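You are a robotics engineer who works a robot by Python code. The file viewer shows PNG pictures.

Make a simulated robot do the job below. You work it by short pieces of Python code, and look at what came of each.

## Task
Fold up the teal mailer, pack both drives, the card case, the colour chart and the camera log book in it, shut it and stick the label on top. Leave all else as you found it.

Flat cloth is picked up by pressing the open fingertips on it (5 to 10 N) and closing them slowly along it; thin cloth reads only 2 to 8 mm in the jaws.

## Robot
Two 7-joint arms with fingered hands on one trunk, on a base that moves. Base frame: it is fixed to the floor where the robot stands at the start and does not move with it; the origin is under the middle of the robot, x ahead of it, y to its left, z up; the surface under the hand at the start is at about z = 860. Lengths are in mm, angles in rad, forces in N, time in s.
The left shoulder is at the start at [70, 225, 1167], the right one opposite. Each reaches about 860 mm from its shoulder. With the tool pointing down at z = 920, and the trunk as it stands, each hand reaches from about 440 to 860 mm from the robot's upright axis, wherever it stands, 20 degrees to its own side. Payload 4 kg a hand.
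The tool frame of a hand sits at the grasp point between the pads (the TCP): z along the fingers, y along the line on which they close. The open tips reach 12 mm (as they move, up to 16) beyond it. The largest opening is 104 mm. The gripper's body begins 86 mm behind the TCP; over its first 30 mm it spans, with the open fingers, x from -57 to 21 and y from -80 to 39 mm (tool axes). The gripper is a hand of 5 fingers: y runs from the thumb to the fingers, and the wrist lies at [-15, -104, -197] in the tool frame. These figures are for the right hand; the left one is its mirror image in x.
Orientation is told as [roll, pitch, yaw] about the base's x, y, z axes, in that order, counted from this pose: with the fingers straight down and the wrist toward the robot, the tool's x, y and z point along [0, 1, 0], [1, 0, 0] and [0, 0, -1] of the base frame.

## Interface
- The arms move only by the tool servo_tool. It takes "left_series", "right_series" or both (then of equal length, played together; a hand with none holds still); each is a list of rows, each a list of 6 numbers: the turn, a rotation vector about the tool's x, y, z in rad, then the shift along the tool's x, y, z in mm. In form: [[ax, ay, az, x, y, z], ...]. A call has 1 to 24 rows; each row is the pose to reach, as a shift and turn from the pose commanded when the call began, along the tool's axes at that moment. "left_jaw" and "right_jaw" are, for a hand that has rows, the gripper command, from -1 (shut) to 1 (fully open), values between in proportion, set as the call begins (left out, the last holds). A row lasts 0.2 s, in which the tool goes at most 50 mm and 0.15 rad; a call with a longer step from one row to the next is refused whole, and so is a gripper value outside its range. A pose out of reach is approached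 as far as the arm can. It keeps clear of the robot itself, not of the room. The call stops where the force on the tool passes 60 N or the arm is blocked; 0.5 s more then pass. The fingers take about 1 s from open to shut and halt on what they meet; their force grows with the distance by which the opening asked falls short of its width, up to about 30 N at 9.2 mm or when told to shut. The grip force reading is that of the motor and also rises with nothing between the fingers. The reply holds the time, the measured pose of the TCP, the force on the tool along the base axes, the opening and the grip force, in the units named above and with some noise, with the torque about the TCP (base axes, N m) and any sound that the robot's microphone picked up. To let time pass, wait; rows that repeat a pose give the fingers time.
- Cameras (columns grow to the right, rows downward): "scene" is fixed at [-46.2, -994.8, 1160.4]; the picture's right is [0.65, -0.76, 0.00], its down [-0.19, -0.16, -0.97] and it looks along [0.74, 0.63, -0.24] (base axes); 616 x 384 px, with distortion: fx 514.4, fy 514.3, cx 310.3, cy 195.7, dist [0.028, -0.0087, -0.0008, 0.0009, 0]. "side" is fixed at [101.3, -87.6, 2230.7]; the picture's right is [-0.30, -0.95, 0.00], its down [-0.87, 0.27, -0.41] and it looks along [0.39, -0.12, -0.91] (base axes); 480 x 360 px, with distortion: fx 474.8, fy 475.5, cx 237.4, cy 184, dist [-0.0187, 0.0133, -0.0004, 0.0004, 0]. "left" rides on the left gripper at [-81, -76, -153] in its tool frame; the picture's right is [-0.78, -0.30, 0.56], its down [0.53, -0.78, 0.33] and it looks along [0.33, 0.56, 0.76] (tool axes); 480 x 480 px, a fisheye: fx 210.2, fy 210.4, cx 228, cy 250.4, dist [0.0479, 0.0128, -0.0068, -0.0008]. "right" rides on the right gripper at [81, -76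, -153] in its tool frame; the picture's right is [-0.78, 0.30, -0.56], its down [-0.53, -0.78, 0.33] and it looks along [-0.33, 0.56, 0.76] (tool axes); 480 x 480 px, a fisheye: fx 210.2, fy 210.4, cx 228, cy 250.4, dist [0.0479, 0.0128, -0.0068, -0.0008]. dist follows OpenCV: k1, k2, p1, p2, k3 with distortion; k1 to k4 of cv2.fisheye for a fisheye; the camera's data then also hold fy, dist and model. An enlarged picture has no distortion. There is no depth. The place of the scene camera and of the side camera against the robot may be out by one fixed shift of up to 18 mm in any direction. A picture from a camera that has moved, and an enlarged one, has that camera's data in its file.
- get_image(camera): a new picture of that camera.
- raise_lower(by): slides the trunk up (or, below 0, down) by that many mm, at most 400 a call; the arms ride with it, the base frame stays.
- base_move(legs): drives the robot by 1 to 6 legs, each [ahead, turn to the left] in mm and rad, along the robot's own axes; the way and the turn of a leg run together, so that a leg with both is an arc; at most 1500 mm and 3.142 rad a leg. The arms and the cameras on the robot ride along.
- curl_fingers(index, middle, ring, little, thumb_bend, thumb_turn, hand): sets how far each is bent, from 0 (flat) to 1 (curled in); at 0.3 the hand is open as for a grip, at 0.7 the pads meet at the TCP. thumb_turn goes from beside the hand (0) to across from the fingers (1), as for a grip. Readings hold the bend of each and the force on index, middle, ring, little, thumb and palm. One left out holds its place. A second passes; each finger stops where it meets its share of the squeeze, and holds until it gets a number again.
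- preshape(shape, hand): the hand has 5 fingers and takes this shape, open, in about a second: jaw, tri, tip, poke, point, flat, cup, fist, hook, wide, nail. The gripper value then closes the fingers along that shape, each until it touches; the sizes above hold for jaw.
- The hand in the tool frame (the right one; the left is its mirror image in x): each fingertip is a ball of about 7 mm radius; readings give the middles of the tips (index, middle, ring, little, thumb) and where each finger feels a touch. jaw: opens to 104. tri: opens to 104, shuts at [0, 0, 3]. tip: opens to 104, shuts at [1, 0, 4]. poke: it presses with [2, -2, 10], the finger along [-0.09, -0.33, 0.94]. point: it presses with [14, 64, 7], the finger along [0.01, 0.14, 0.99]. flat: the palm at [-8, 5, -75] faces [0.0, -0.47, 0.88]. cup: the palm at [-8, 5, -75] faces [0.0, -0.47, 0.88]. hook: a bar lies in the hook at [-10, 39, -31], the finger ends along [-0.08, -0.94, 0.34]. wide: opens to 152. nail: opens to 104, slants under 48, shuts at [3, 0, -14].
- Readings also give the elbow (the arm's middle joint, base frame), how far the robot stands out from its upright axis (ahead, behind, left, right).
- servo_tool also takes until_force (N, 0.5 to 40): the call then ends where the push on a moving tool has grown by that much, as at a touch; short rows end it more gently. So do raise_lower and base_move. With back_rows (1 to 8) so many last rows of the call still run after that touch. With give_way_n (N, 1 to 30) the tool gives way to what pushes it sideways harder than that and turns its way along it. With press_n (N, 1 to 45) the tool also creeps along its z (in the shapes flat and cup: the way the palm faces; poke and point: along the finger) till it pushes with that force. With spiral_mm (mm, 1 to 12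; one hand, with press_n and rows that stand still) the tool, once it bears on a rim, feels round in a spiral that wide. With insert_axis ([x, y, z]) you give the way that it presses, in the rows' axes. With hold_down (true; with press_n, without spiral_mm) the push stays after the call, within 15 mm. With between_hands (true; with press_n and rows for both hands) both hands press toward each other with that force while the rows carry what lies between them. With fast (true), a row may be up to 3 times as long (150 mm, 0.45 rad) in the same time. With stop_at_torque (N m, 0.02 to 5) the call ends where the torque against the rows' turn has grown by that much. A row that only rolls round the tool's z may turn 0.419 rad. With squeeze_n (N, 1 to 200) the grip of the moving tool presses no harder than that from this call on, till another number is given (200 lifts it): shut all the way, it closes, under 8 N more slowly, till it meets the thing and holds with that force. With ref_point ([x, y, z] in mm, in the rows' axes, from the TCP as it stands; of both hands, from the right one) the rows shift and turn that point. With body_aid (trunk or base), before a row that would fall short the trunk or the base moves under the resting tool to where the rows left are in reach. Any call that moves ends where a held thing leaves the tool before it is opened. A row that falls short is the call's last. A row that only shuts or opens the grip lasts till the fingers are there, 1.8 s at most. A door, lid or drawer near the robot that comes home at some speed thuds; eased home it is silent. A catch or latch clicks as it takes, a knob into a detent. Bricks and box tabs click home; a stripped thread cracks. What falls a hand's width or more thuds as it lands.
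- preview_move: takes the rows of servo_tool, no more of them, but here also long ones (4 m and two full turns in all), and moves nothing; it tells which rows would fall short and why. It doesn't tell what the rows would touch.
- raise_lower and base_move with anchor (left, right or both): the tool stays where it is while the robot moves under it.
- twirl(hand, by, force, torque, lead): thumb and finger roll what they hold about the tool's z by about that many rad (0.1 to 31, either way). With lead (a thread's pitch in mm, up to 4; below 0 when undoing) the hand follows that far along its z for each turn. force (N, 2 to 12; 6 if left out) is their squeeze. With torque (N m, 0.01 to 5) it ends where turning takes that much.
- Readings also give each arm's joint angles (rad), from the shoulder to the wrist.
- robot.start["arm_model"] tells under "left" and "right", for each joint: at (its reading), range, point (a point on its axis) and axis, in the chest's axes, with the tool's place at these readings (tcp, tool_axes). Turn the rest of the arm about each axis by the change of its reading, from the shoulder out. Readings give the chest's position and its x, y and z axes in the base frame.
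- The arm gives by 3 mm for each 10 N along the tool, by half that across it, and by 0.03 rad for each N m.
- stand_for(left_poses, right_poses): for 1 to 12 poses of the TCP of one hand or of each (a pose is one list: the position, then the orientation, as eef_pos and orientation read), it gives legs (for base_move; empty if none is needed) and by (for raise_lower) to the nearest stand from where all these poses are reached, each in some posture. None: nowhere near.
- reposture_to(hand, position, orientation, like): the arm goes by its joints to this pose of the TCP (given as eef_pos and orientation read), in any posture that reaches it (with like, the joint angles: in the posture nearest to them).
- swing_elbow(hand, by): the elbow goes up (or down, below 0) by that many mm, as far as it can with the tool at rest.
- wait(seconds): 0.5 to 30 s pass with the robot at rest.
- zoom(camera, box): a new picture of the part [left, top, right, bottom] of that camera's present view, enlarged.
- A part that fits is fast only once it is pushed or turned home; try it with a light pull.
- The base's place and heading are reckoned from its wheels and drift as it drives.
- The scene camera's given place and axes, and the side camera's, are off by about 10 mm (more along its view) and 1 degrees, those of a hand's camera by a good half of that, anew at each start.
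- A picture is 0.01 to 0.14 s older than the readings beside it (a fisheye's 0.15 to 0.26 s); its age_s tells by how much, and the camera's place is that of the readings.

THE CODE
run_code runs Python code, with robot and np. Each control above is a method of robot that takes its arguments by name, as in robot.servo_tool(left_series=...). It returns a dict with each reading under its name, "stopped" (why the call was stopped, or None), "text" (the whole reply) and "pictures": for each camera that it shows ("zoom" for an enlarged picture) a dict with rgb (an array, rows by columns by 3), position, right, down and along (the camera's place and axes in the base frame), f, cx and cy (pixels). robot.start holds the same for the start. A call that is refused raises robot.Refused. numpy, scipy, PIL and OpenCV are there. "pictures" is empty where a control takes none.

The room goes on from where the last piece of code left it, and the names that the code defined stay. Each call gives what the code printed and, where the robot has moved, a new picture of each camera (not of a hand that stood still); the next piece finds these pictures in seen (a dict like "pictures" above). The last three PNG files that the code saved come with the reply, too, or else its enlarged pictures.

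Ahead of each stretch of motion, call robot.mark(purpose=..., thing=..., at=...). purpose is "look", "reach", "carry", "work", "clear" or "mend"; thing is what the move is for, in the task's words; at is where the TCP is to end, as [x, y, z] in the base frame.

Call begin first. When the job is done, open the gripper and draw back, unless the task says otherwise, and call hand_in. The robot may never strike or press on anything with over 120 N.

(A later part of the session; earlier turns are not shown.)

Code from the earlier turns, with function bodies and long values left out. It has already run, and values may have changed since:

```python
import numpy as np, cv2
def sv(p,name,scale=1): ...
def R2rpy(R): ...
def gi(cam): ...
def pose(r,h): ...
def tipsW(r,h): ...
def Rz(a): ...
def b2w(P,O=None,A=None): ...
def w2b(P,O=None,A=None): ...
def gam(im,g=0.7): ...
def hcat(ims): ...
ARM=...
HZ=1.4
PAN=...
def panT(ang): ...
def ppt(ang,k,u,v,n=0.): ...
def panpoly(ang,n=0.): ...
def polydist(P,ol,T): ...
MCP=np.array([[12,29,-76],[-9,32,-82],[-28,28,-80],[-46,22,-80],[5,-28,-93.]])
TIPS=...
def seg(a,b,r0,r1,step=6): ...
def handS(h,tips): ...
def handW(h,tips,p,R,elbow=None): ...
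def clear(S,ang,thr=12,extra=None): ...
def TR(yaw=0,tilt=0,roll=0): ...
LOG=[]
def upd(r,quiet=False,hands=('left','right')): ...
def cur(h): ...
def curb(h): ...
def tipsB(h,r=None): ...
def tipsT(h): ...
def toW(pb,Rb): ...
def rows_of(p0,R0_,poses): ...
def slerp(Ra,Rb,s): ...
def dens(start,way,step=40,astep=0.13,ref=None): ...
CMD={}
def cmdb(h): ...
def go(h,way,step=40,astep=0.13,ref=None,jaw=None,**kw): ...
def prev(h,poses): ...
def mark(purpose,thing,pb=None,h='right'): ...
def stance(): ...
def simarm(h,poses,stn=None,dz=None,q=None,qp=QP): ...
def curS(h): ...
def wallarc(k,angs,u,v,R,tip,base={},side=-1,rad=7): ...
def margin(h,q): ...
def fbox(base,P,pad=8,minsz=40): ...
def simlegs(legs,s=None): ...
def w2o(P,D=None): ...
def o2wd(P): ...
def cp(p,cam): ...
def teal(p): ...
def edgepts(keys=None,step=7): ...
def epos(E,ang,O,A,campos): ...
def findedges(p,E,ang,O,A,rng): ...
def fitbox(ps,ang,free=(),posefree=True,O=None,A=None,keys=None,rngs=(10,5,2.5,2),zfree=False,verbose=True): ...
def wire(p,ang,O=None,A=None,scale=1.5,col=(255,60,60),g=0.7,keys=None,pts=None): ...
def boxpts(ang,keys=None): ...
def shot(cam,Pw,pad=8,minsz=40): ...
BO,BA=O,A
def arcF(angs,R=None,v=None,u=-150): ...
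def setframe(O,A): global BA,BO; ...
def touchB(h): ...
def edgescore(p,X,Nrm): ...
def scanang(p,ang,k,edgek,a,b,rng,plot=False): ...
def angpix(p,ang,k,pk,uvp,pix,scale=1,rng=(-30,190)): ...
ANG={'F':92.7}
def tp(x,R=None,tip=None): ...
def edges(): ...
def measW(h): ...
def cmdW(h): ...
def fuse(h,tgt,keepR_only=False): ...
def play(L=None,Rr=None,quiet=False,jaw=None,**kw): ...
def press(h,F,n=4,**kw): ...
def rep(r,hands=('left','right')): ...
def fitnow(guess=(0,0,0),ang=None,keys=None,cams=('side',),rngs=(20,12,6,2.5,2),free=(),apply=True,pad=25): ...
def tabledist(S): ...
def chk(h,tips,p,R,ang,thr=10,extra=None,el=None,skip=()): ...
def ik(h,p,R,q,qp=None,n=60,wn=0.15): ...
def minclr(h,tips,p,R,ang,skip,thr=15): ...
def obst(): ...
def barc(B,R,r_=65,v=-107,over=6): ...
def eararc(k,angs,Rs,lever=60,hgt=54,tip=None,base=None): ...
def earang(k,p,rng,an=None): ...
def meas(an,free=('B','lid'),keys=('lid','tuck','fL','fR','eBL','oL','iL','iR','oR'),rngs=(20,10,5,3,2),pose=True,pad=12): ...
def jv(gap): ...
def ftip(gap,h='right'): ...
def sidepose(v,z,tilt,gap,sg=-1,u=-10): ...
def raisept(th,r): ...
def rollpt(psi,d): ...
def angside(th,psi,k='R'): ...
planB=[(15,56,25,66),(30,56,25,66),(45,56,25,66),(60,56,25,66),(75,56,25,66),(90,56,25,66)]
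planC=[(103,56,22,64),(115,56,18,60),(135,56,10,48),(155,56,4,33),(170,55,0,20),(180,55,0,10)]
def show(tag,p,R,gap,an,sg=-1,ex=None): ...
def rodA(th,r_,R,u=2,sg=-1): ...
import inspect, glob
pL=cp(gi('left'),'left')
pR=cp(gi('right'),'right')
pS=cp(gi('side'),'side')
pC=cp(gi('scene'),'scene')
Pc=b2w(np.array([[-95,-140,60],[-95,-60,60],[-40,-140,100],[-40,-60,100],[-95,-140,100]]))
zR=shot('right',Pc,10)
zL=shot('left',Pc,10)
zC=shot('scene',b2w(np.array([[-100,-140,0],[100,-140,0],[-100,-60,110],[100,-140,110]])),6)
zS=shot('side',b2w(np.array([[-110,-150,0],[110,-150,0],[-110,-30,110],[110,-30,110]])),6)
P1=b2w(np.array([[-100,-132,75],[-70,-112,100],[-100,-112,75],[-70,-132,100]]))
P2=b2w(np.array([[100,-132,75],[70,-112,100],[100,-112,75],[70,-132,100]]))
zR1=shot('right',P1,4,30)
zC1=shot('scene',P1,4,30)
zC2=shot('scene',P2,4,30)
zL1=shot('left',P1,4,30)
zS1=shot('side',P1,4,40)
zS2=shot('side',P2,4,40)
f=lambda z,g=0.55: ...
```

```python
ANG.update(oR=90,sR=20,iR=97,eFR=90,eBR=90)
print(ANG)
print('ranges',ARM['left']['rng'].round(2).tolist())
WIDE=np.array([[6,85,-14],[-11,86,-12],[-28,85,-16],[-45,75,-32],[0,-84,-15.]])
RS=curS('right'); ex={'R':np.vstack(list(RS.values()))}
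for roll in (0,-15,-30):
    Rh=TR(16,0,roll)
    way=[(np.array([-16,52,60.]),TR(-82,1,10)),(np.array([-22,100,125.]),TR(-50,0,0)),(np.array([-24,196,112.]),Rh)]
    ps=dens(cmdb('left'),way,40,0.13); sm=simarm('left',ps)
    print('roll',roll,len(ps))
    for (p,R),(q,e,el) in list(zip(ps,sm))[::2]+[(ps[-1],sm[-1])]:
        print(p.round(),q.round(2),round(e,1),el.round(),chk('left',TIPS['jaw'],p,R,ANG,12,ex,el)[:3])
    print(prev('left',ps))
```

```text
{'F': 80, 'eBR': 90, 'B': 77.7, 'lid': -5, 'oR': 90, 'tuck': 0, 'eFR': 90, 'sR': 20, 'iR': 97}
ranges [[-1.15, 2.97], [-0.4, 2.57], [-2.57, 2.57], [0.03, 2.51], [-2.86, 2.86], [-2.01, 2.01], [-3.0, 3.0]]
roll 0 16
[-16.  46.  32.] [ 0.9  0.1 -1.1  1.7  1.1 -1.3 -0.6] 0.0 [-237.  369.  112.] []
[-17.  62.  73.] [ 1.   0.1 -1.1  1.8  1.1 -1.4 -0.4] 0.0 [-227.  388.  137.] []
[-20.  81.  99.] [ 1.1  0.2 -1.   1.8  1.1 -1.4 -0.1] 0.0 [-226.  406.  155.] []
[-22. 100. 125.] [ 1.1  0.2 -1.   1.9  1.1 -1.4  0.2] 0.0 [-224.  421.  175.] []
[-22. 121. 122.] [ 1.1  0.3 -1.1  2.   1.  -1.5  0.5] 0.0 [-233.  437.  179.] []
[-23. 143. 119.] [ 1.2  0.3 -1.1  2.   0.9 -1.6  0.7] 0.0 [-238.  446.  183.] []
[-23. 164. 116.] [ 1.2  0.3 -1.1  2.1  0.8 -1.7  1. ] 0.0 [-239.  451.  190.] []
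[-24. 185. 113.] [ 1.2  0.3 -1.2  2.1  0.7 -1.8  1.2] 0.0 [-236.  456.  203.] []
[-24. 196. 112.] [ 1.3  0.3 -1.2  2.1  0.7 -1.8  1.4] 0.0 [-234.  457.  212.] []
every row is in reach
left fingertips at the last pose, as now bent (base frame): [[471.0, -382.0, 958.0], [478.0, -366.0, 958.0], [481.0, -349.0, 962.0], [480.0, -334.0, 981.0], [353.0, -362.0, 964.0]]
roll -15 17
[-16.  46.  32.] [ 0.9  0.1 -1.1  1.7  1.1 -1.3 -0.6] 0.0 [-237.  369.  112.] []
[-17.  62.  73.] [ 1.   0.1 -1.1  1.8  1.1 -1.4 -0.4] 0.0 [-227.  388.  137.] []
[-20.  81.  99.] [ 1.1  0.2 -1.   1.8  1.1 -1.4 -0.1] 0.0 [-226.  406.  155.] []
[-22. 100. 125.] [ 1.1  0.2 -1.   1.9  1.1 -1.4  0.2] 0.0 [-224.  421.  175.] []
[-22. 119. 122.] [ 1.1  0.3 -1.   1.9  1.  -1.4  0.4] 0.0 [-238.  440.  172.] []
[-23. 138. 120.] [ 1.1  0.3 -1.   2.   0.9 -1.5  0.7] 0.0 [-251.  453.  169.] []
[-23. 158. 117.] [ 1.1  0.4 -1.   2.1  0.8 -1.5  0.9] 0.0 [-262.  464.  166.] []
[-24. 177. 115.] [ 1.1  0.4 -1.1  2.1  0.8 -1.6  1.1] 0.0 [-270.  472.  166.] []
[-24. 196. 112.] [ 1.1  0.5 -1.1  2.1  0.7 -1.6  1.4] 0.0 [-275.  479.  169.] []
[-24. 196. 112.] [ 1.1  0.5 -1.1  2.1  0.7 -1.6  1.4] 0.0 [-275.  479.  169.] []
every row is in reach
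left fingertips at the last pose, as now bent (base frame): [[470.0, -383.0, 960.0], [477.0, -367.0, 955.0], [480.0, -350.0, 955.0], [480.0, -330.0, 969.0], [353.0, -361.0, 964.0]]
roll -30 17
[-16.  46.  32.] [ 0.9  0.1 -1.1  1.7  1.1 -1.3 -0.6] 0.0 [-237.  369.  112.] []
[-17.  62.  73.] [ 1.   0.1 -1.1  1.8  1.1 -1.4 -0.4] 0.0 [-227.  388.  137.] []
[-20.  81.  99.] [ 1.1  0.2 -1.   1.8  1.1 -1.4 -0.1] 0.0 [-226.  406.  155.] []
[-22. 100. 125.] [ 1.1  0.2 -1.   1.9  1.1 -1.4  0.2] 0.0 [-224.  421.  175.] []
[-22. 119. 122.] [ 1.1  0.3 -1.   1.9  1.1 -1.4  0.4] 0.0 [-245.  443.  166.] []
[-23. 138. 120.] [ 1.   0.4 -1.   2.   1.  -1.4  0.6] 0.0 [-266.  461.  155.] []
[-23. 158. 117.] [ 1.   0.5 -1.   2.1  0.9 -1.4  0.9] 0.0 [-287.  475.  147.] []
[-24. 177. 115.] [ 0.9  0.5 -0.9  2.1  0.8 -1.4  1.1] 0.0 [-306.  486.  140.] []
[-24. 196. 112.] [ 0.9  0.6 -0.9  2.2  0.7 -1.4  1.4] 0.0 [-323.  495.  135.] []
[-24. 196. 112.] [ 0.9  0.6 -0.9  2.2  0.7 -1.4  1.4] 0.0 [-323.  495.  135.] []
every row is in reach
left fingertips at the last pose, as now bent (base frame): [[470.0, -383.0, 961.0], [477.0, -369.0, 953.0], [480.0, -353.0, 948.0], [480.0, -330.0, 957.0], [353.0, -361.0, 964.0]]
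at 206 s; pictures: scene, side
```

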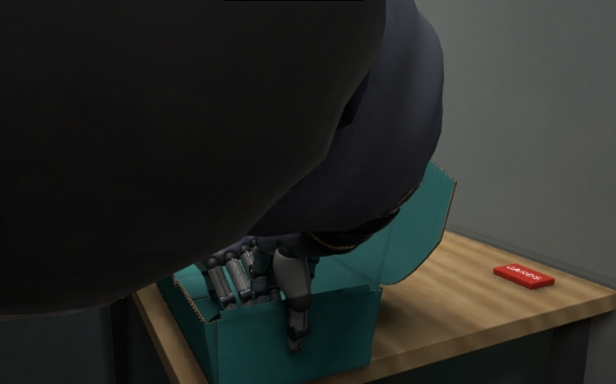

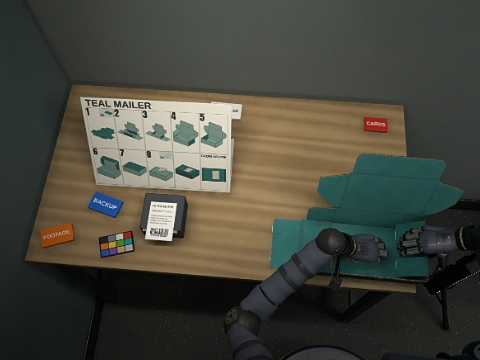

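```python
Rh=TR(16,0,-15)
way=[(np.array([-16,52,60.]),TR(-82,1,10)),(np.array([-22,105,118.]),TR(-50,0,0)),(np.array([-30,198,100.]),Rh)]
ps=dens(cmdb('left'),way,42,0.145)
print(len(ps),[chk('left',TIPS['jaw'],p,R,ANG,8,ex)[:2] for p,R in ps[1:]])
mark('reach','left ears of the mailer',way[-1][0],'left')
r=play(ps,None)
if not r['stopped']:
    r=robot.preshape(shape='wide',hand='left'); upd(r)
    print(tipsT('left')); print(tipsB('left').round(1)); print(tipsB('right').round(1))
```

```text
16 [[], [], [], [], [], [], [], [], [], [], [], [], [], [], []]
t=210.3 stopped=None
  L [-29.9 200.4  90.4] F [-0.7  0.4 -0.5] gap 102.4 ff [0.0, 0.0, 0.0, 0.1, 0.0, 0.0] q [ 0.76  0.3  -0.79  2.15  0.47 -1.79  1.07]
  R [  -7.3 -104.3   58.8] F [-2.6  0.7  7.1] gap 55.0 ff [3.4, 3.0, 0.3, 0.0, 2.2, 0.0] q [ 0.83  1.61 -1.07  2.14  2.12 -0.77 -1.01]
t=211.2 stopped=None
  L [-29.9 200.2  90.3] F [1.2 0.2 0.2] gap 149.0 ff [0.0, 0.0, 0.0, 0.0, 0.0, 0.0] q [ 0.76  0.3  -0.79  2.15  0.47 -1.79  1.07]
  R [  -7.3 -104.3   58.8] F [-2.2  0.8  7.5] gap 55.0 ff [3.4, 3.0, 0.3, 0.0, 2.1, 0.1] q [ 0.83  1.61 -1.07  2.14  2.12 -0.77 -1.01]
[[  6.   82.5 -13.2]
 [-11.   81.2 -12.6]
 [-28.2  78.9 -13. ]
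 [-45.3  74.1 -33.4]
 [ -0.9 -82.9 -14.1]]
[[  50.   221.   104.5]
 [  44.1  236.2   99.6]
 [  37.2  251.6   95.6]
 [  26.6  271.2  111. ]
 [-110.8  181.3  103.8]]
[[ -14.5  -65.5   60.7]
 [   3.5  -64.3   60.4]
 [  21.1  -68.3   65.4]
 [  34.9  -71.3   76.2]
 [  -7.6 -133.9   51.4]]
at 211 s; pictures: scene, left, side
```

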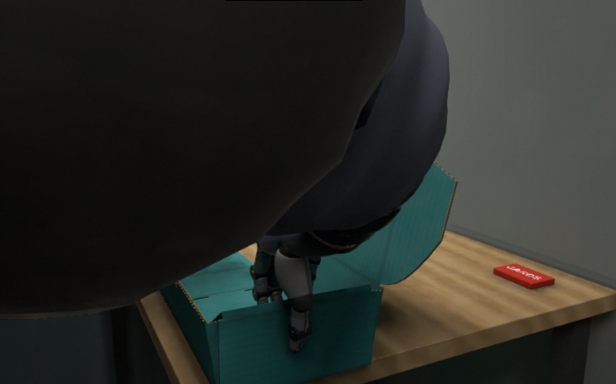

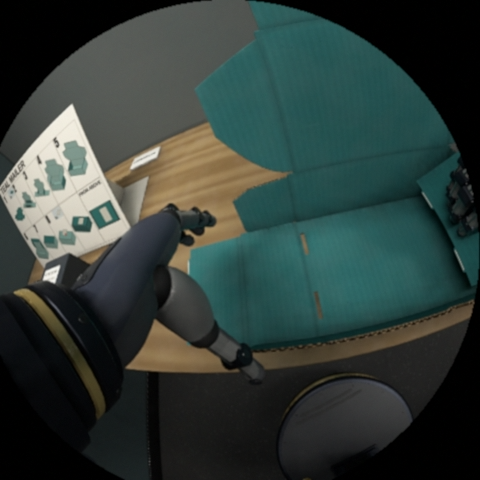

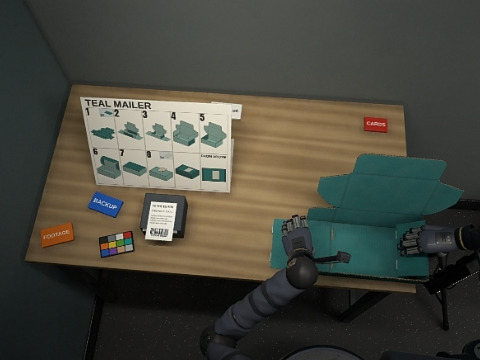

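```python
WIDE=tipsT('left').copy()
sd=shot('side',boxpts(ANG),10); pl=cp(gi('left'),'left')
a,O,A=fitbox([sd],ANG,free=('B','lid','F'),keys=['lid','tuck','fL','fR','eBL','oL','iL','F','eFL'],rngs=(10,5,3,2))
a2,O2,A2=fitbox([pl],a,O=O,A=A,free=('B','lid','F'),keys=['lid','tuck','fL','fR','eBL','oL','iL','F','eFL'],rngs=(10,5,3,2))
a3,O3,A3=fitbox([pl,sd],a,O=O,A=A,free=('B','lid','F'),keys=['lid','tuck','fL','fR','eBL','oL','iL','F','eFL'],rngs=(10,5,3,2))
sv(hcat([wire(sd,a3,O3,A3,1.7),wire(pl,a3,O3,A3,1.7,pts=tipsB('left'))]),'a.png')
```

```text
fit: shift(box) [ 0.3 -0.6  0. ] turn 0.16 {'B': (79.6, 0), 'lid': (-3.8, 1), 'F': (81.4, 33)} n 206 med 0.40
fit: shift(box) [3.1 0.3 0. ] turn 0.00 {'B': (79.6, 0), 'lid': (3.2, 0), 'F': (83.6, 20)} n 105 med 0.33
fit: shift(box) [0.3 0.3 0. ] turn -0.13 {'B': (79.3, 0), 'lid': (-3.3, 1), 'F': (81.1, 33)} n 282 med 0.46
at 211 s; pictures: a.png
```

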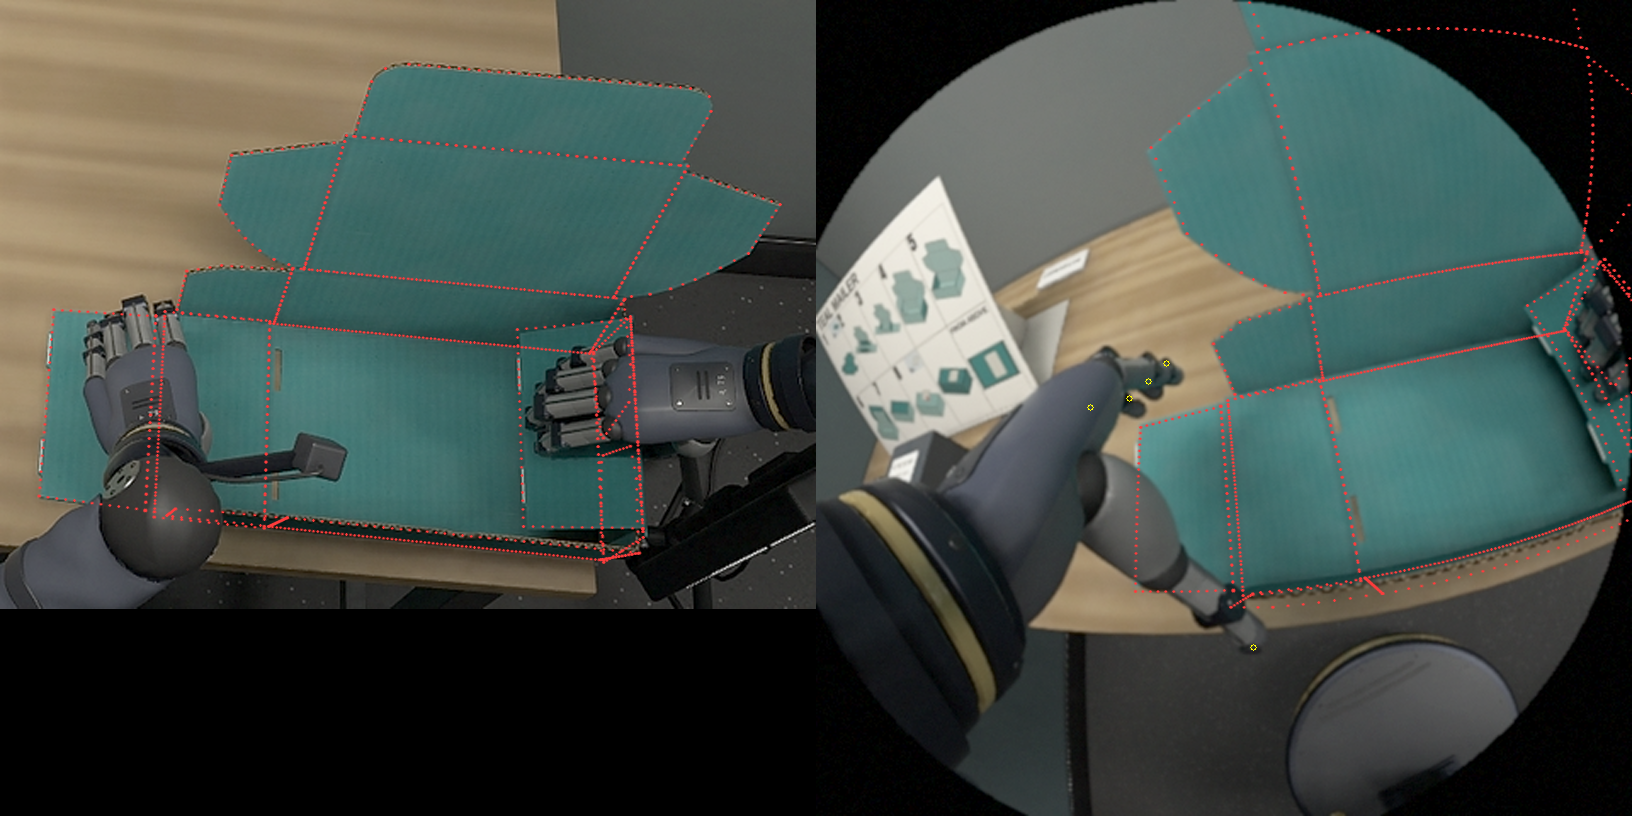

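```python
ANG.update(F=81.2,B=79.4,lid=-3.5)
def tipL(t): return np.array(t,float)*[-1,1,1]
def straightS(h,tips,p,R):
    S=handW(h,tips,p,R); m=np.array([-1,1,1.]) if h=='left' else np.ones(3)
    for i,n in enumerate(['index','middle','ring','little','thumb']):
        s=seg(MCP[i]*m,np.array(tips[i])*m,13 if i==4 else 10,7.2,3); S[n]=np.c_[s[:,:3]@R.T+p,s[:,3]]; S.pop(n+'_tip')
    return S
def earpush(S,an,k,a0=0):
    "least angle of ear k, coming from the folded side, that the hand leaves free"
    P=np.vstack([v for n,v in S.items() if n in('index','middle','ring','little','thumb')]); last=None
    for a in np.arange(135,a0-1,-1.):
        T=panT({**an,k:a})[k]; d=polydist(P[:,:3],PAN[k][3],T)-P[:,3]
        if d.min()<0:
            L=(P[d.argmin(),:3]-T[:3,3])@T[:3,:3]; return a+1,'lever %.0f h %.0f n %.0f'%(abs(L[1])-123.3,abs(L[0])-81.5,L[2]-HZ)
    return a0,''
th=tipL(WIDE[4]); ix=tipL(WIDE[0])
def thp(x,R): return (np.array(x,float)-R@th,R)
def midp(x,R): return (np.array(x,float)-R@((th+ix)/2),R)
way=[thp((-117,172,72),TR(16,0,-15)),thp((-58,168,73),TR(18,0,-15)),thp((-58,166,73),TR(8,0,-15)),midp((1,153,72),TR(2,0,-15))]
ps=dens(cmdb('left'),way,16,0.09,ref=th)
for p,R in ps:
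    S=straightS('left',WIDE,p,R); t=WIDE*[-1,1,1]@R.T+p
    e1=earpush(S,ANG,'eFL'); e2=earpush(S,ANG,'eBL'); an={**ANG,'eFL':e1[0],'eBL':e2[0]}
    print(t[4].round(),t[0].round(),e1,e2,[c for c in clear(S,an,14,ex) if c[2][0]!='e'][:2])
print(prev('left',ps))
```

```text
[-113.  178.   93.] [ 48. 218.  94.] (0, '') (0, '') []
[-115.  175.   83.] [ 46. 214.  83.] (0, '') (0, '') []
[-117.  172.   72.] [ 44. 211.  73.] (0, '') (0, '') []
[-102.  171.   72.] [ 58. 211.  73.] (np.float64(8.0), 'lever 52 h 84 n -7') (0, '') []
[-88. 170.  72.] [ 73. 212.  73.] (np.float64(25.0), 'lever 53 h 82 n -8') (0, '') []
[-73. 169.  73.] [ 87. 212.  74.] (np.float64(39.0), 'lever 58 h 80 n -8') (0, '') []
[-58. 168.  73.] [101. 213.  74.] (np.float64(49.0), 'lever 63 h 76 n -8') (0, '') []
[-58. 167.  73.] [105. 197.  74.] (np.float64(50.0), 'lever 62 h 76 n -8') (0, '') []
[-58. 166.  73.] [107. 182.  74.] (np.float64(52.0), 'lever 61 h 76 n -9') (np.float64(3.0), 'lever 59 h 83 n -4') []
[-66. 162.  73.] [ 99. 172.  73.] (np.float64(51.0), 'lever 57 h 81 n -8') (np.float64(18.0), 'lever 51 h 85 n -5') []
[-74. 158.  72.] [ 92. 162.  73.] (np.float64(50.0), 'lever 48 h 81 n -9') (np.float64(34.0), 'lever 45 h 85 n -5') []
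[-82. 154.  72.] [ 84. 152.  72.] (np.float64(48.0), 'lever 41 h 84 n -8') (np.float64(53.0), 'lever 41 h 84 n -8') []
every row is in reach
left fingertips at the last pose, as now bent (base frame): [[498.0, -454.0, 932.0], [504.0, -439.0, 926.0], [507.0, -422.0, 923.0], [511.0, -400.0, 939.0], [347.0, -388.0, 931.0]]
at 211 s; pictures: scene, side
```

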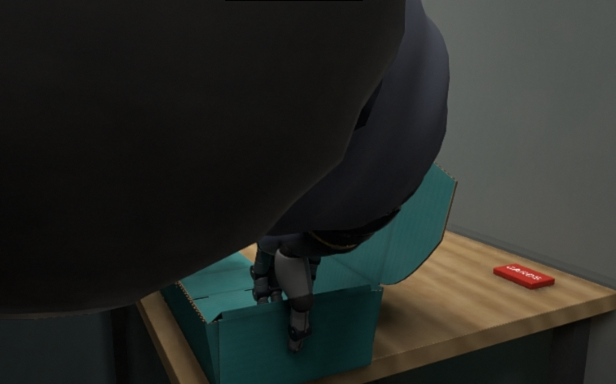

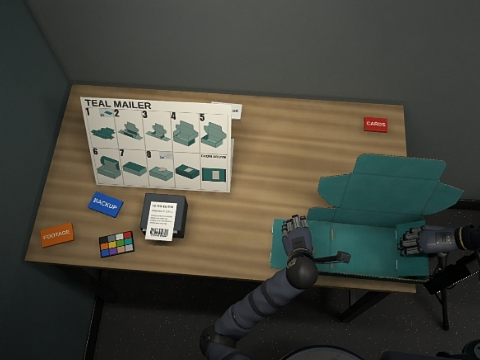

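```python
way=[thp((-118,168,68),TR(17,2,-15)),thp((-55,163,67),TR(20,3,-15)),thp((-55,162,67),TR(9,3,-15)),midp((1,155,71),TR(2,0,-15))]
ps=dens(cmdb('left'),way,17,0.08,ref=th)
for p,R in ps:
    S=straightS('left',WIDE,p,R); t=WIDE*[-1,1,1]@R.T+p
    e1=earpush(S,ANG,'eFL'); e2=earpush(S,ANG,'eBL')
    print(t[4].round(),t[0].round(),t[1].round(),e1,e2)
mark('work','left ears of the mailer',way[-1][0],'left')
r=play(ps,None)
print(tipsB('left').round(1),touchB('left'))
```

```text
[-113.  177.   92.] [ 47. 218.  95.] [ 41. 233.  90.] (0, '') (0, '')
[-116.  173.   80.] [ 44. 214.  85.] [ 39. 230.  80.] (0, '') (0, '')
[-118.  168.   68.] [ 42. 211.  74.] [ 36. 226.  69.] (0, '') (0, '')
[-102.  167.   68.] [ 57. 212.  75.] [ 51. 227.  70.] (np.float64(11.0), 'lever 50 h 84 n -7') (0, '')
[-86. 166.  68.] [ 72. 213.  75.] [ 65. 228.  70.] (np.float64(30.0), 'lever 51 h 82 n -9') (0, '')
[-71. 164.  67.] [ 87. 214.  76.] [ 80. 229.  71.] (np.float64(44.0), 'lever 57 h 79 n -9') (0, '')
[-55. 163.  67.] [102. 215.  76.] [ 95. 230.  71.] (np.float64(54.0), 'lever 65 h 74 n -9') (0, '')
[-55. 163.  67.] [105. 205.  76.] [ 99. 220.  71.] (np.float64(55.0), 'lever 64 h 74 n -9') (0, '')
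[-55. 162.  67.] [107. 194.  76.] [102. 210.  71.] (np.float64(56.0), 'lever 64 h 74 n -9') (0, '')
[-55. 162.  67.] [109. 183.  76.] [105. 199.  71.] (np.float64(57.0), 'lever 63 h 74 n -9') (0, '')
[-64. 160.  68.] [101. 174.  75.] [ 98. 190.  70.] (np.float64(55.0), 'lever 57 h 79 n -9') (np.float64(15.0), 'lever 51 h 85 n -6')
[-73. 158.  69.] [ 93. 164.  73.] [ 90. 180.  68.] (np.float64(52.0), 'lever 50 h 81 n -9') (np.float64(33.0), 'lever 46 h 85 n -6')
[-82. 156.  71.] [ 84. 154.  71.] [ 82. 171.  66.] (np.float64(46.0), 'lever 43 h 83 n -8') (np.float64(51.0), 'lever 44 h 84 n -7')
t=214.4 stopped=None
  L [  0.4 153.8  55.8] F [-0.4 -0.1 -1.1] gap 152.1 ff [0.1, 0.0, 0.0, 0.0, 0.0, 0.1] q [ 0.77  0.25 -0.88  1.98  0.54 -1.56  0.88]
  R [  -6.2 -106.    55.9] F [ 1.  -0.6  4.3] gap 54.2 ff [3.3, 1.5, 0.2, 0.1, 2.7, 0.0] q [ 0.82  1.61 -1.08  2.14  2.12 -0.77 -1.01]
[[ 82.4 153.8  70.5]
 [ 83.7 169.9  64.6]
 [ 81.9 188.7  65. ]
 [ 75.8 209.6  79.2]
 [-84.2 154.9  71.2]] []
at 214 s; pictures: scene, left, side
```

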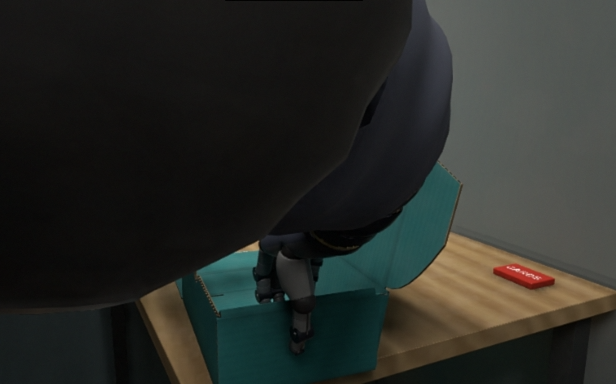

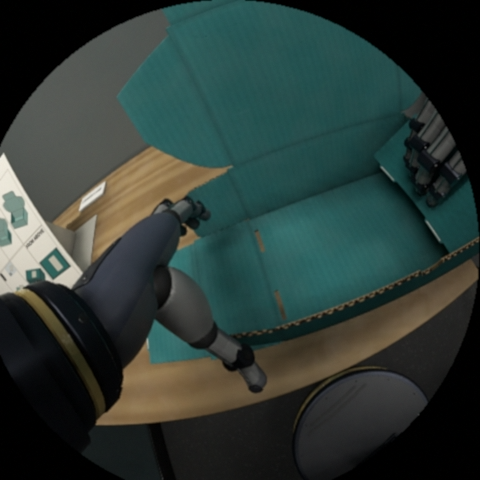

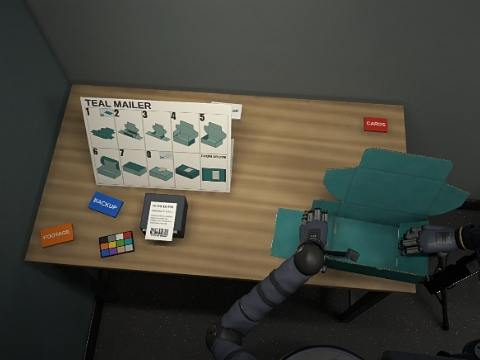

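```python
Og=b2w([12,0,0]); Ag=BA-np.radians(9)
an={**ANG,'eFL':5}
sd=shot('side',b2w(np.vstack(list(panpoly(an).values())),Og,Ag),14); pl=cp(gi('left'),'left')
K=['lid','tuck','fL','fR','oL','iL']
a,O,A=fitbox([sd],an,O=Og,A=Ag,free=('B',),keys=K,rngs=(25,15,8,4,2))
a,O,A=fitbox([sd,pl],a,O=O,A=A,free=('B','lid','F'),keys=K+['F','eBL'],rngs=(10,5,3,2))
sv(hcat([wire(sd,a,O,A,1.7),wire(pl,a,O,A,1.7)]),'a.png')
zl=shot('left',b2w(np.array([[-110,100,0],[110,100,90],[110,210,90],[-110,210,90]]),O,A),6)
zs=shot('side',b2w(np.array([[-110,100,0],[110,100,90],[110,210,90],[-110,210,90]]),O,A),6)
sv(hcat([cv2.resize(gam(zl['rgb'],.6),None,fx=1.7,fy=1.7),cv2.resize(gam(zs['rgb'],.6),None,fx=1.7,fy=1.7)]),'b.png')
zr=cp(gi('right'),'right'); zC=shot('scene',b2w(np.array([[-100,-140,0],[100,-140,0],[-100,-60,110],[100,-140,110]]),O,A),6)
sv(hcat([wire(zr,a,O,A,1.6),wire(zC,a,O,A,1.4)]),'c.png')
```

```text
fit: shift(box) [-1.1 -3.8  0. ] turn 4.01 {'B': (79.3, 0)} n 148 med 0.32
fit: shift(box) [5.4 0.1 0. ] turn -0.00 {'B': (82.6, 0), 'lid': (-6.5, 1), 'F': (87.4, 35)} n 273 med 0.47
at 214 s; pictures: a.png, b.png, c.png
```

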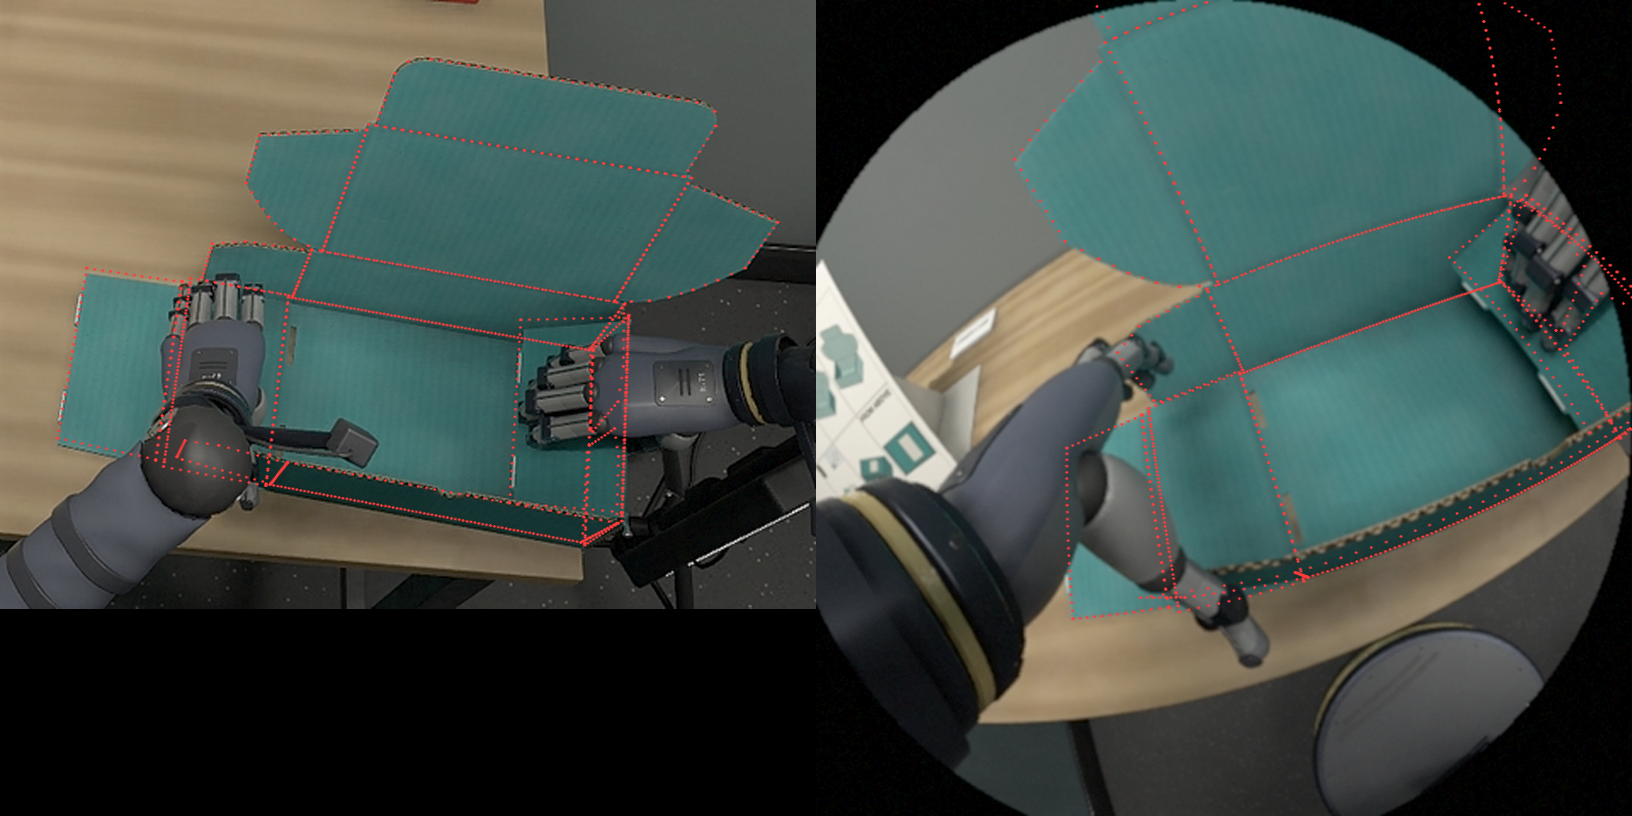

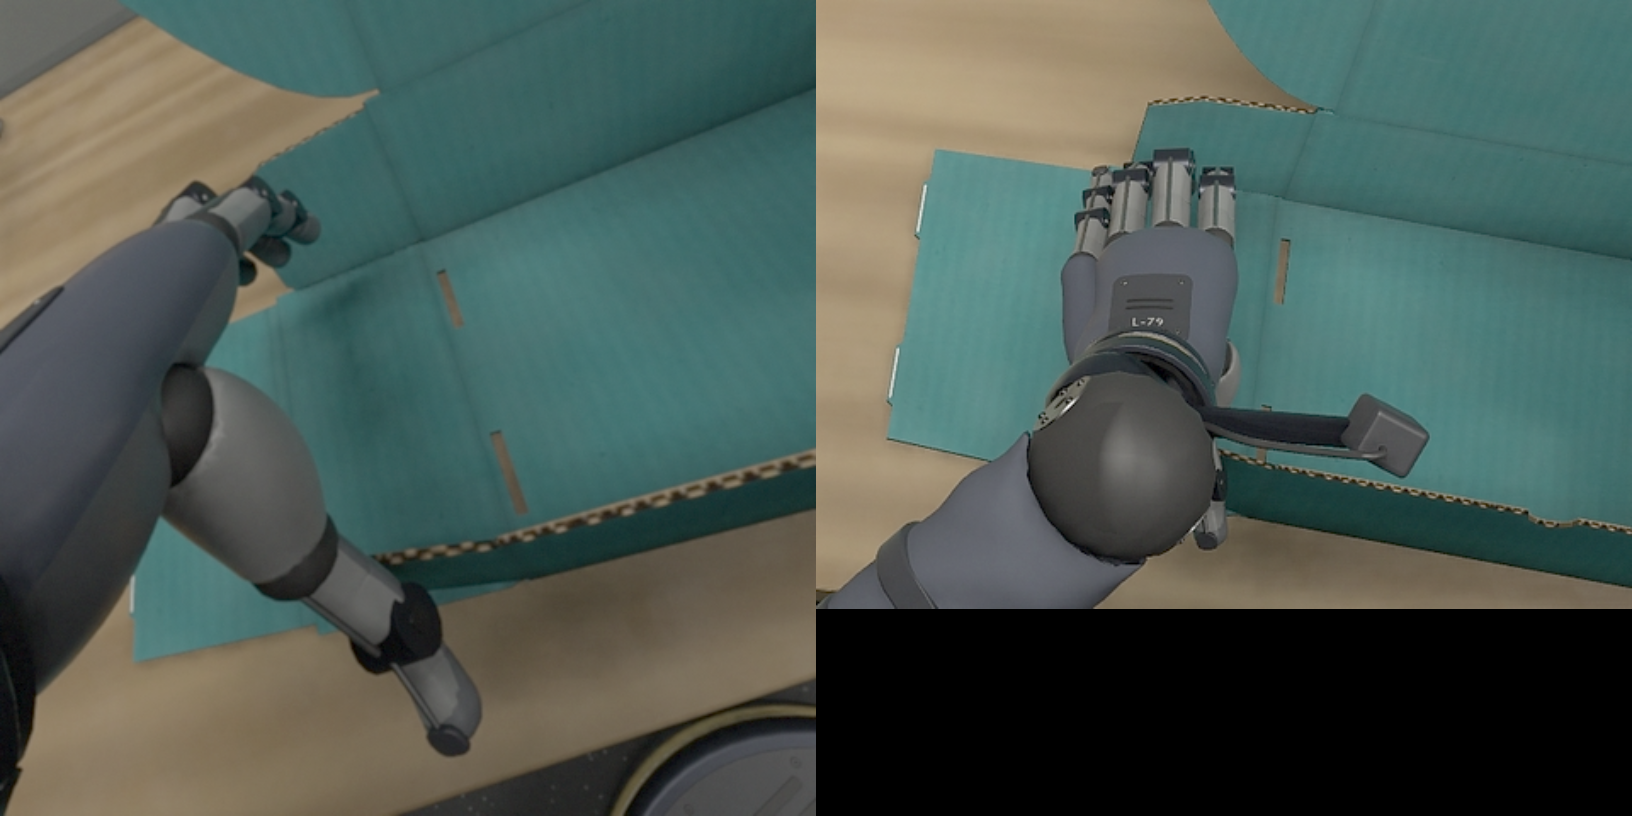

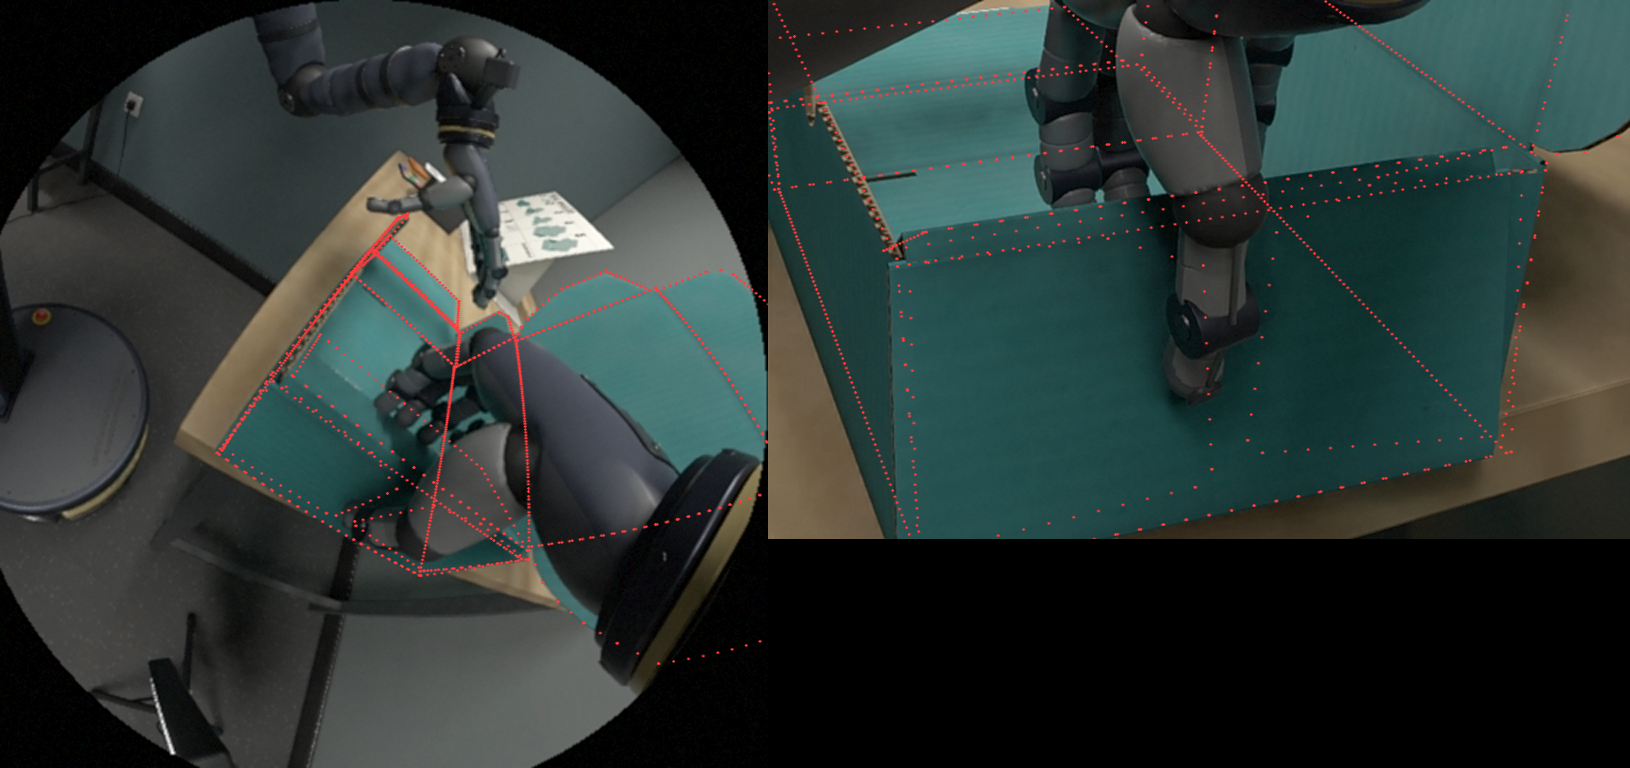

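```python
O0=b2w([-3,0,0],O,A)
an={**a,'F':90,'eFL':3,'iR':104}
for ps_,nm in (([sd],'side'),([pl],'left'),([sd,pl,zC],'all')):
    print(nm); a1,O1,A1=fitbox(ps_,an,O=O0,A=A,free=('B','lid','F'),keys=K+['F','eBL','oR'],rngs=(6,4,2.5,2))
    print('   ',w2b(O1),np.degrees(A1-BA))
a1,O1,A1=fitbox([sd,zC],an,O=O0,A=A,free=('B','lid','F'),keys=K+['F','eBL','oR','eBR'],rngs=(6,4,2.5,2)); print(w2b(O1),np.degrees(A1-BA))
sv(hcat([wire(sd,a1,O1,A1,1.9),wire(zC,a1,O1,A1,1.3)]),'a.png')
```

```text
side
fit: shift(box) [-1.7 -0.4  0. ] turn 0.14 {'B': (79.7, 0), 'lid': (-3.9, 1), 'F': (90.7, 35)} n 213 med 0.33
    [10.9 -4.   0. ] -4.853362241675251
left
fit: shift(box) [4.  3.3 0. ] turn 0.17 {'B': (79.3, 0), 'lid': (-4.7, 1), 'F': (90.4, 25)} n 103 med 0.69
    [16.9 -0.8  0. ] -4.819256821453314
all
fit: shift(box) [-0.6  0.1  0. ] turn -0.04 {'B': (80.1, 0), 'lid': (-4.0, 1), 'F': (89.8, 50)} n 313 med 0.47
    [12.1 -3.6  0. ] -5.031545296017549
fit: shift(box) [-1.9 -0.3  0. ] turn 0.11 {'B': (79.7, 0), 'lid': (-3.9, 1), 'F': (90.6, 51)} n 247 med 0.40
[10.8 -3.8  0. ] -4.887368205659101
at 214 s; pictures: a.png
```

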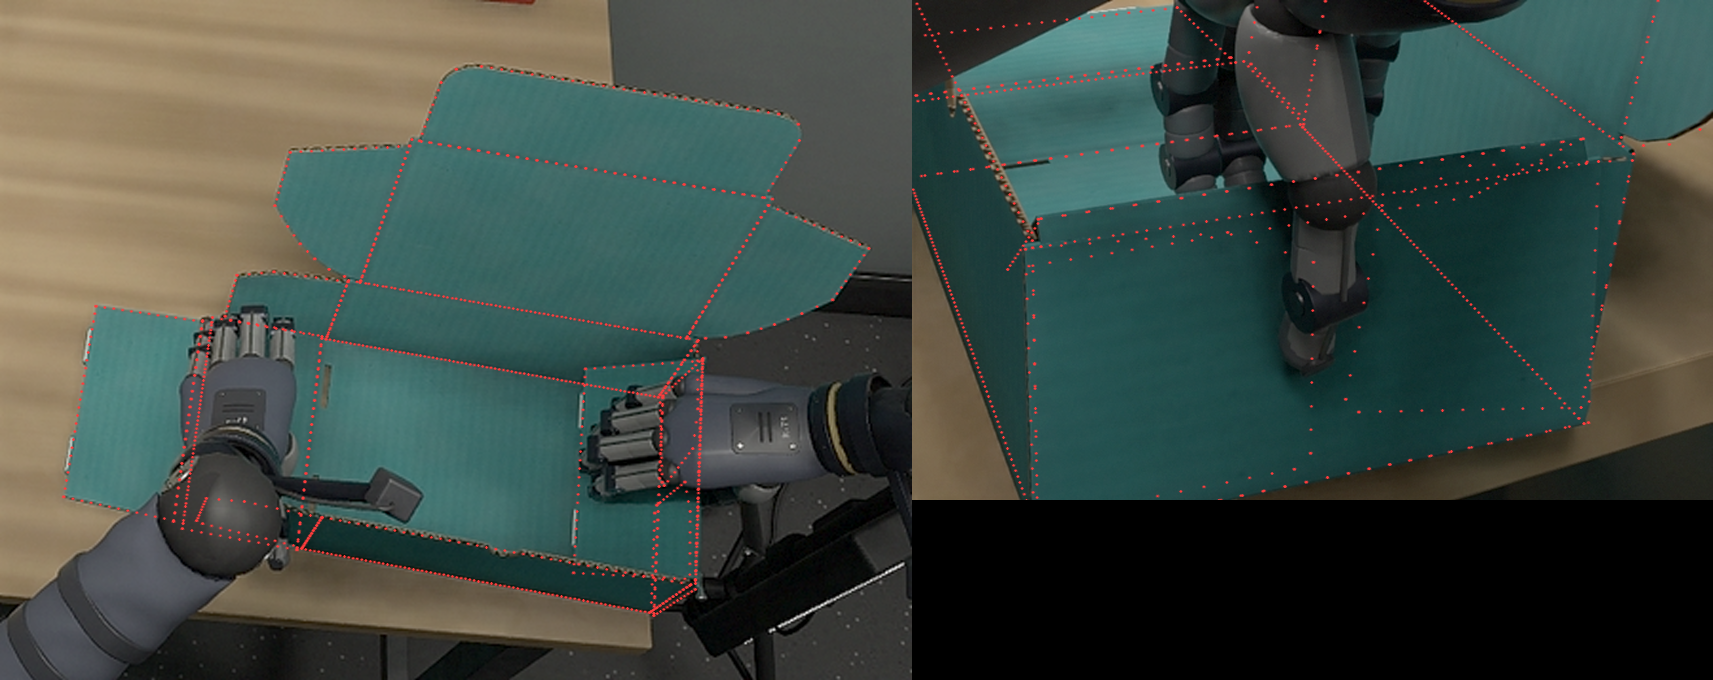

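```python
setframe(O1,A1); ANG.update(F=90.5,B=79.7,lid=-3.9,eFL=3,iR=104)
print(curb('right')[0].round(1),np.degrees(R2rpy(curb('right')[1])).round(1),tipsB('right').round(1).tolist())
print(cmdb('right')[0].round(1)); print(curb('left')[0].round(1),tipsB('left').round(1).tolist())
fu,rv=edges(); print('edges',fu(-126),fu(126),fu(290),rv(-80),rv(80))
ex={'R':np.vstack(list(curS('right').values()))}
ixj=tipL(TIPS['jaw'][0])
def ixp(x,R): return (np.array(x,float)-R@ixj,R)
Rf=TR(0,0,-55)
way=[ixp((62,195,125),TR(4,0,-30)),ixp((110,222,180),TR(0,0,-50)),ixp((148,212,190),Rf),ixp((146,168,190),Rf)]
psL=dens(cmdb('left'),way,36,0.12,ref=ixj); sm=simarm('left',psL)
for i,((p,R),(q,e,el)) in enumerate(zip(psL,sm)):
    tt=WIDE if i<2 else TIPS['jaw']
    print((p+R@ixj).round(),q.round(2),round(e,1),el.round(),chk('left',tt,p,R,ANG,14,ex,el)[:3])
for B_,lid_,fL_ in ((79.7,-3.9,0),(90,0,3),(92,6,6),(92,10,9)):
    print(B_,lid_,fL_,ppt({**ANG,'B':B_,'lid':lid_,'fL':fL_},'fL',273,170,-8.4).round())
print(prev('left',psL))
```

```text
[  -8.2 -103.3   55.9] [-1.  -8.7 94.9] [[-17.0, -65.7, 58.1], [-1.0, -64.1, 58.4], [16.3, -68.9, 61.5], [31.3, -67.0, 73.1], [-6.3, -131.8, 47.8]]
[  -9.4 -102.3   57.8]
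[-23.7 156.2  55.8] [[58.0, 163.1, 70.5], [57.8, 179.3, 64.6], [54.5, 197.9, 65.0], [46.6, 218.2, 79.2], [-108.2, 150.1, 71.2]]
edges -107.18116407503939 -134.0999741014154 -151.61856475350137 -123.740162094143 -106.48041596167492
[ 45. 170.  78.] [ 0.8  0.3 -0.8  2.   0.7 -1.5  0.9] 0.0 [-334.  406.   99.] []
[ 53. 182. 102.] [ 0.9  0.4 -0.8  1.9  0.8 -1.4  0.9] 0.0 [-336.  425.  116.] []
[ 62. 195. 125.] [ 0.9  0.4 -0.8  1.9  1.  -1.3  0.8] 0.0 [-339.  440.  131.] []
[ 78. 204. 143.] [ 1.   0.4 -0.8  1.8  1.1 -1.2  0.8] 0.0 [-337.  447.  141.] []
[ 94. 213. 162.] [ 1.   0.4 -0.8  1.6  1.3 -1.2  0.7] 0.0 [-333.  449.  149.] []
[110. 222. 180.] [ 1.   0.4 -0.7  1.5  1.4 -1.1  0.6] 0.0 [-326.  449.  157.] []
[129. 217. 185.] [ 1.1  0.4 -0.8  1.4  1.5 -1.1  0.6] 0.0 [-313.  442.  164.] []
[148. 212. 190.] [ 1.1  0.3 -0.8  1.3  1.6 -1.1  0.5] 0.0 [-300.  433.  171.] []
[147. 190. 190.] [ 1.1  0.3 -0.8  1.4  1.5 -1.   0.6] 0.0 [-297.  431.  172.] [(11.3, 'index', 'fL'), (12.5, 'index_tip', 'fL')]
[146. 168. 190.] [ 1.1  0.3 -0.9  1.4  1.5 -1.   0.7] 0.0 [-293.  428.  172.] [(0.0, 'index', 'fL'), (9.5, 'middle', 'fL'), (10.7, 'index_tip', 'fL')]
79.7 -3.9 0 [131. 170. 186.]
90 0 3 [ 87. 170. 193.]
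92 6 6 [ 66. 171. 192.]
92 10 9 [ 56. 171. 190.]
every row is in reach
left fingertips at the last pose, as now bent (base frame): [[605.0, -488.0, 1060.0], [611.0, -481.0, 1045.0], [617.0, -469.0, 1033.0], [623.0, -443.0, 1031.0], [461.0, -407.0, 1056.0]]
at 214 s; pictures: scene, side
```

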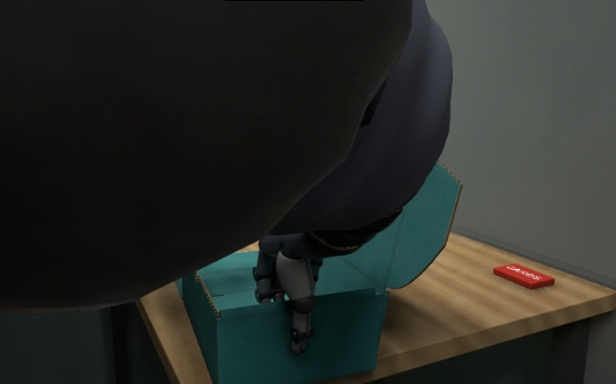

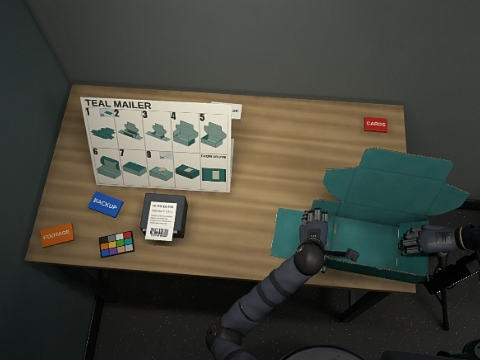

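```python
CMD.pop('right',None)
def ixw(x,R): return (np.array(x,float)-R@ix,R)
way=[ixw((72,195,122),TR(2,0,-30)),ixw((122,224,178),TR(0,0,-50)),ixw((168,214,190),Rf),ixw((170,184,190),Rf)]
psL=dens(cmdb('left'),way,40,0.13,ref=ix)
for p,R in psL: print((p+R@ix).round(),clear(straightS('left',WIDE,p,R),ANG,12,ex)[:2])
mark('reach','lid flap of the mailer',way[-1][0],'left')
r=play(psL,None)
CMD.pop('right',None)
print(tipsB('left').round(1).tolist(),cmdb('right')[0])
```

```text
[ 63. 174.  88.] []
[ 68. 185. 105.] []
[ 72. 195. 122.] []
[ 89. 205. 141.] []
[105. 214. 159.] []
[122. 224. 178.] []
[145. 219. 184.] []
[168. 214. 190.] []
[170. 184. 190.] []
t=217.3 stopped=None
  L [ 88.  177.5 177.8] F [ 0.5 -0.2  0.7] gap 152.0 ff [0.0, 0.0, 0.1, 0.1, 0.0, 0.0] q [ 0.99  0.22 -0.65  1.4   1.35 -1.15  0.6 ]
  R [  -8.4 -103.1   55.6] F [ 0.4 -0.1  3.6] gap 54.4 ff [2.8, 0.8, 0.3, 0.0, 2.5, 0.1] q [ 0.82  1.61 -1.08  2.14  2.11 -0.77 -1.01]
[[169.9, 184.7, 190.8], [171.7, 193.2, 175.9], [170.6, 207.9, 164.1], [165.2, 233.2, 161.4], [3.7, 190.0, 187.1]] [  -8.4 -103.    54.5]
at 217 s; pictures: scene, left, side
```

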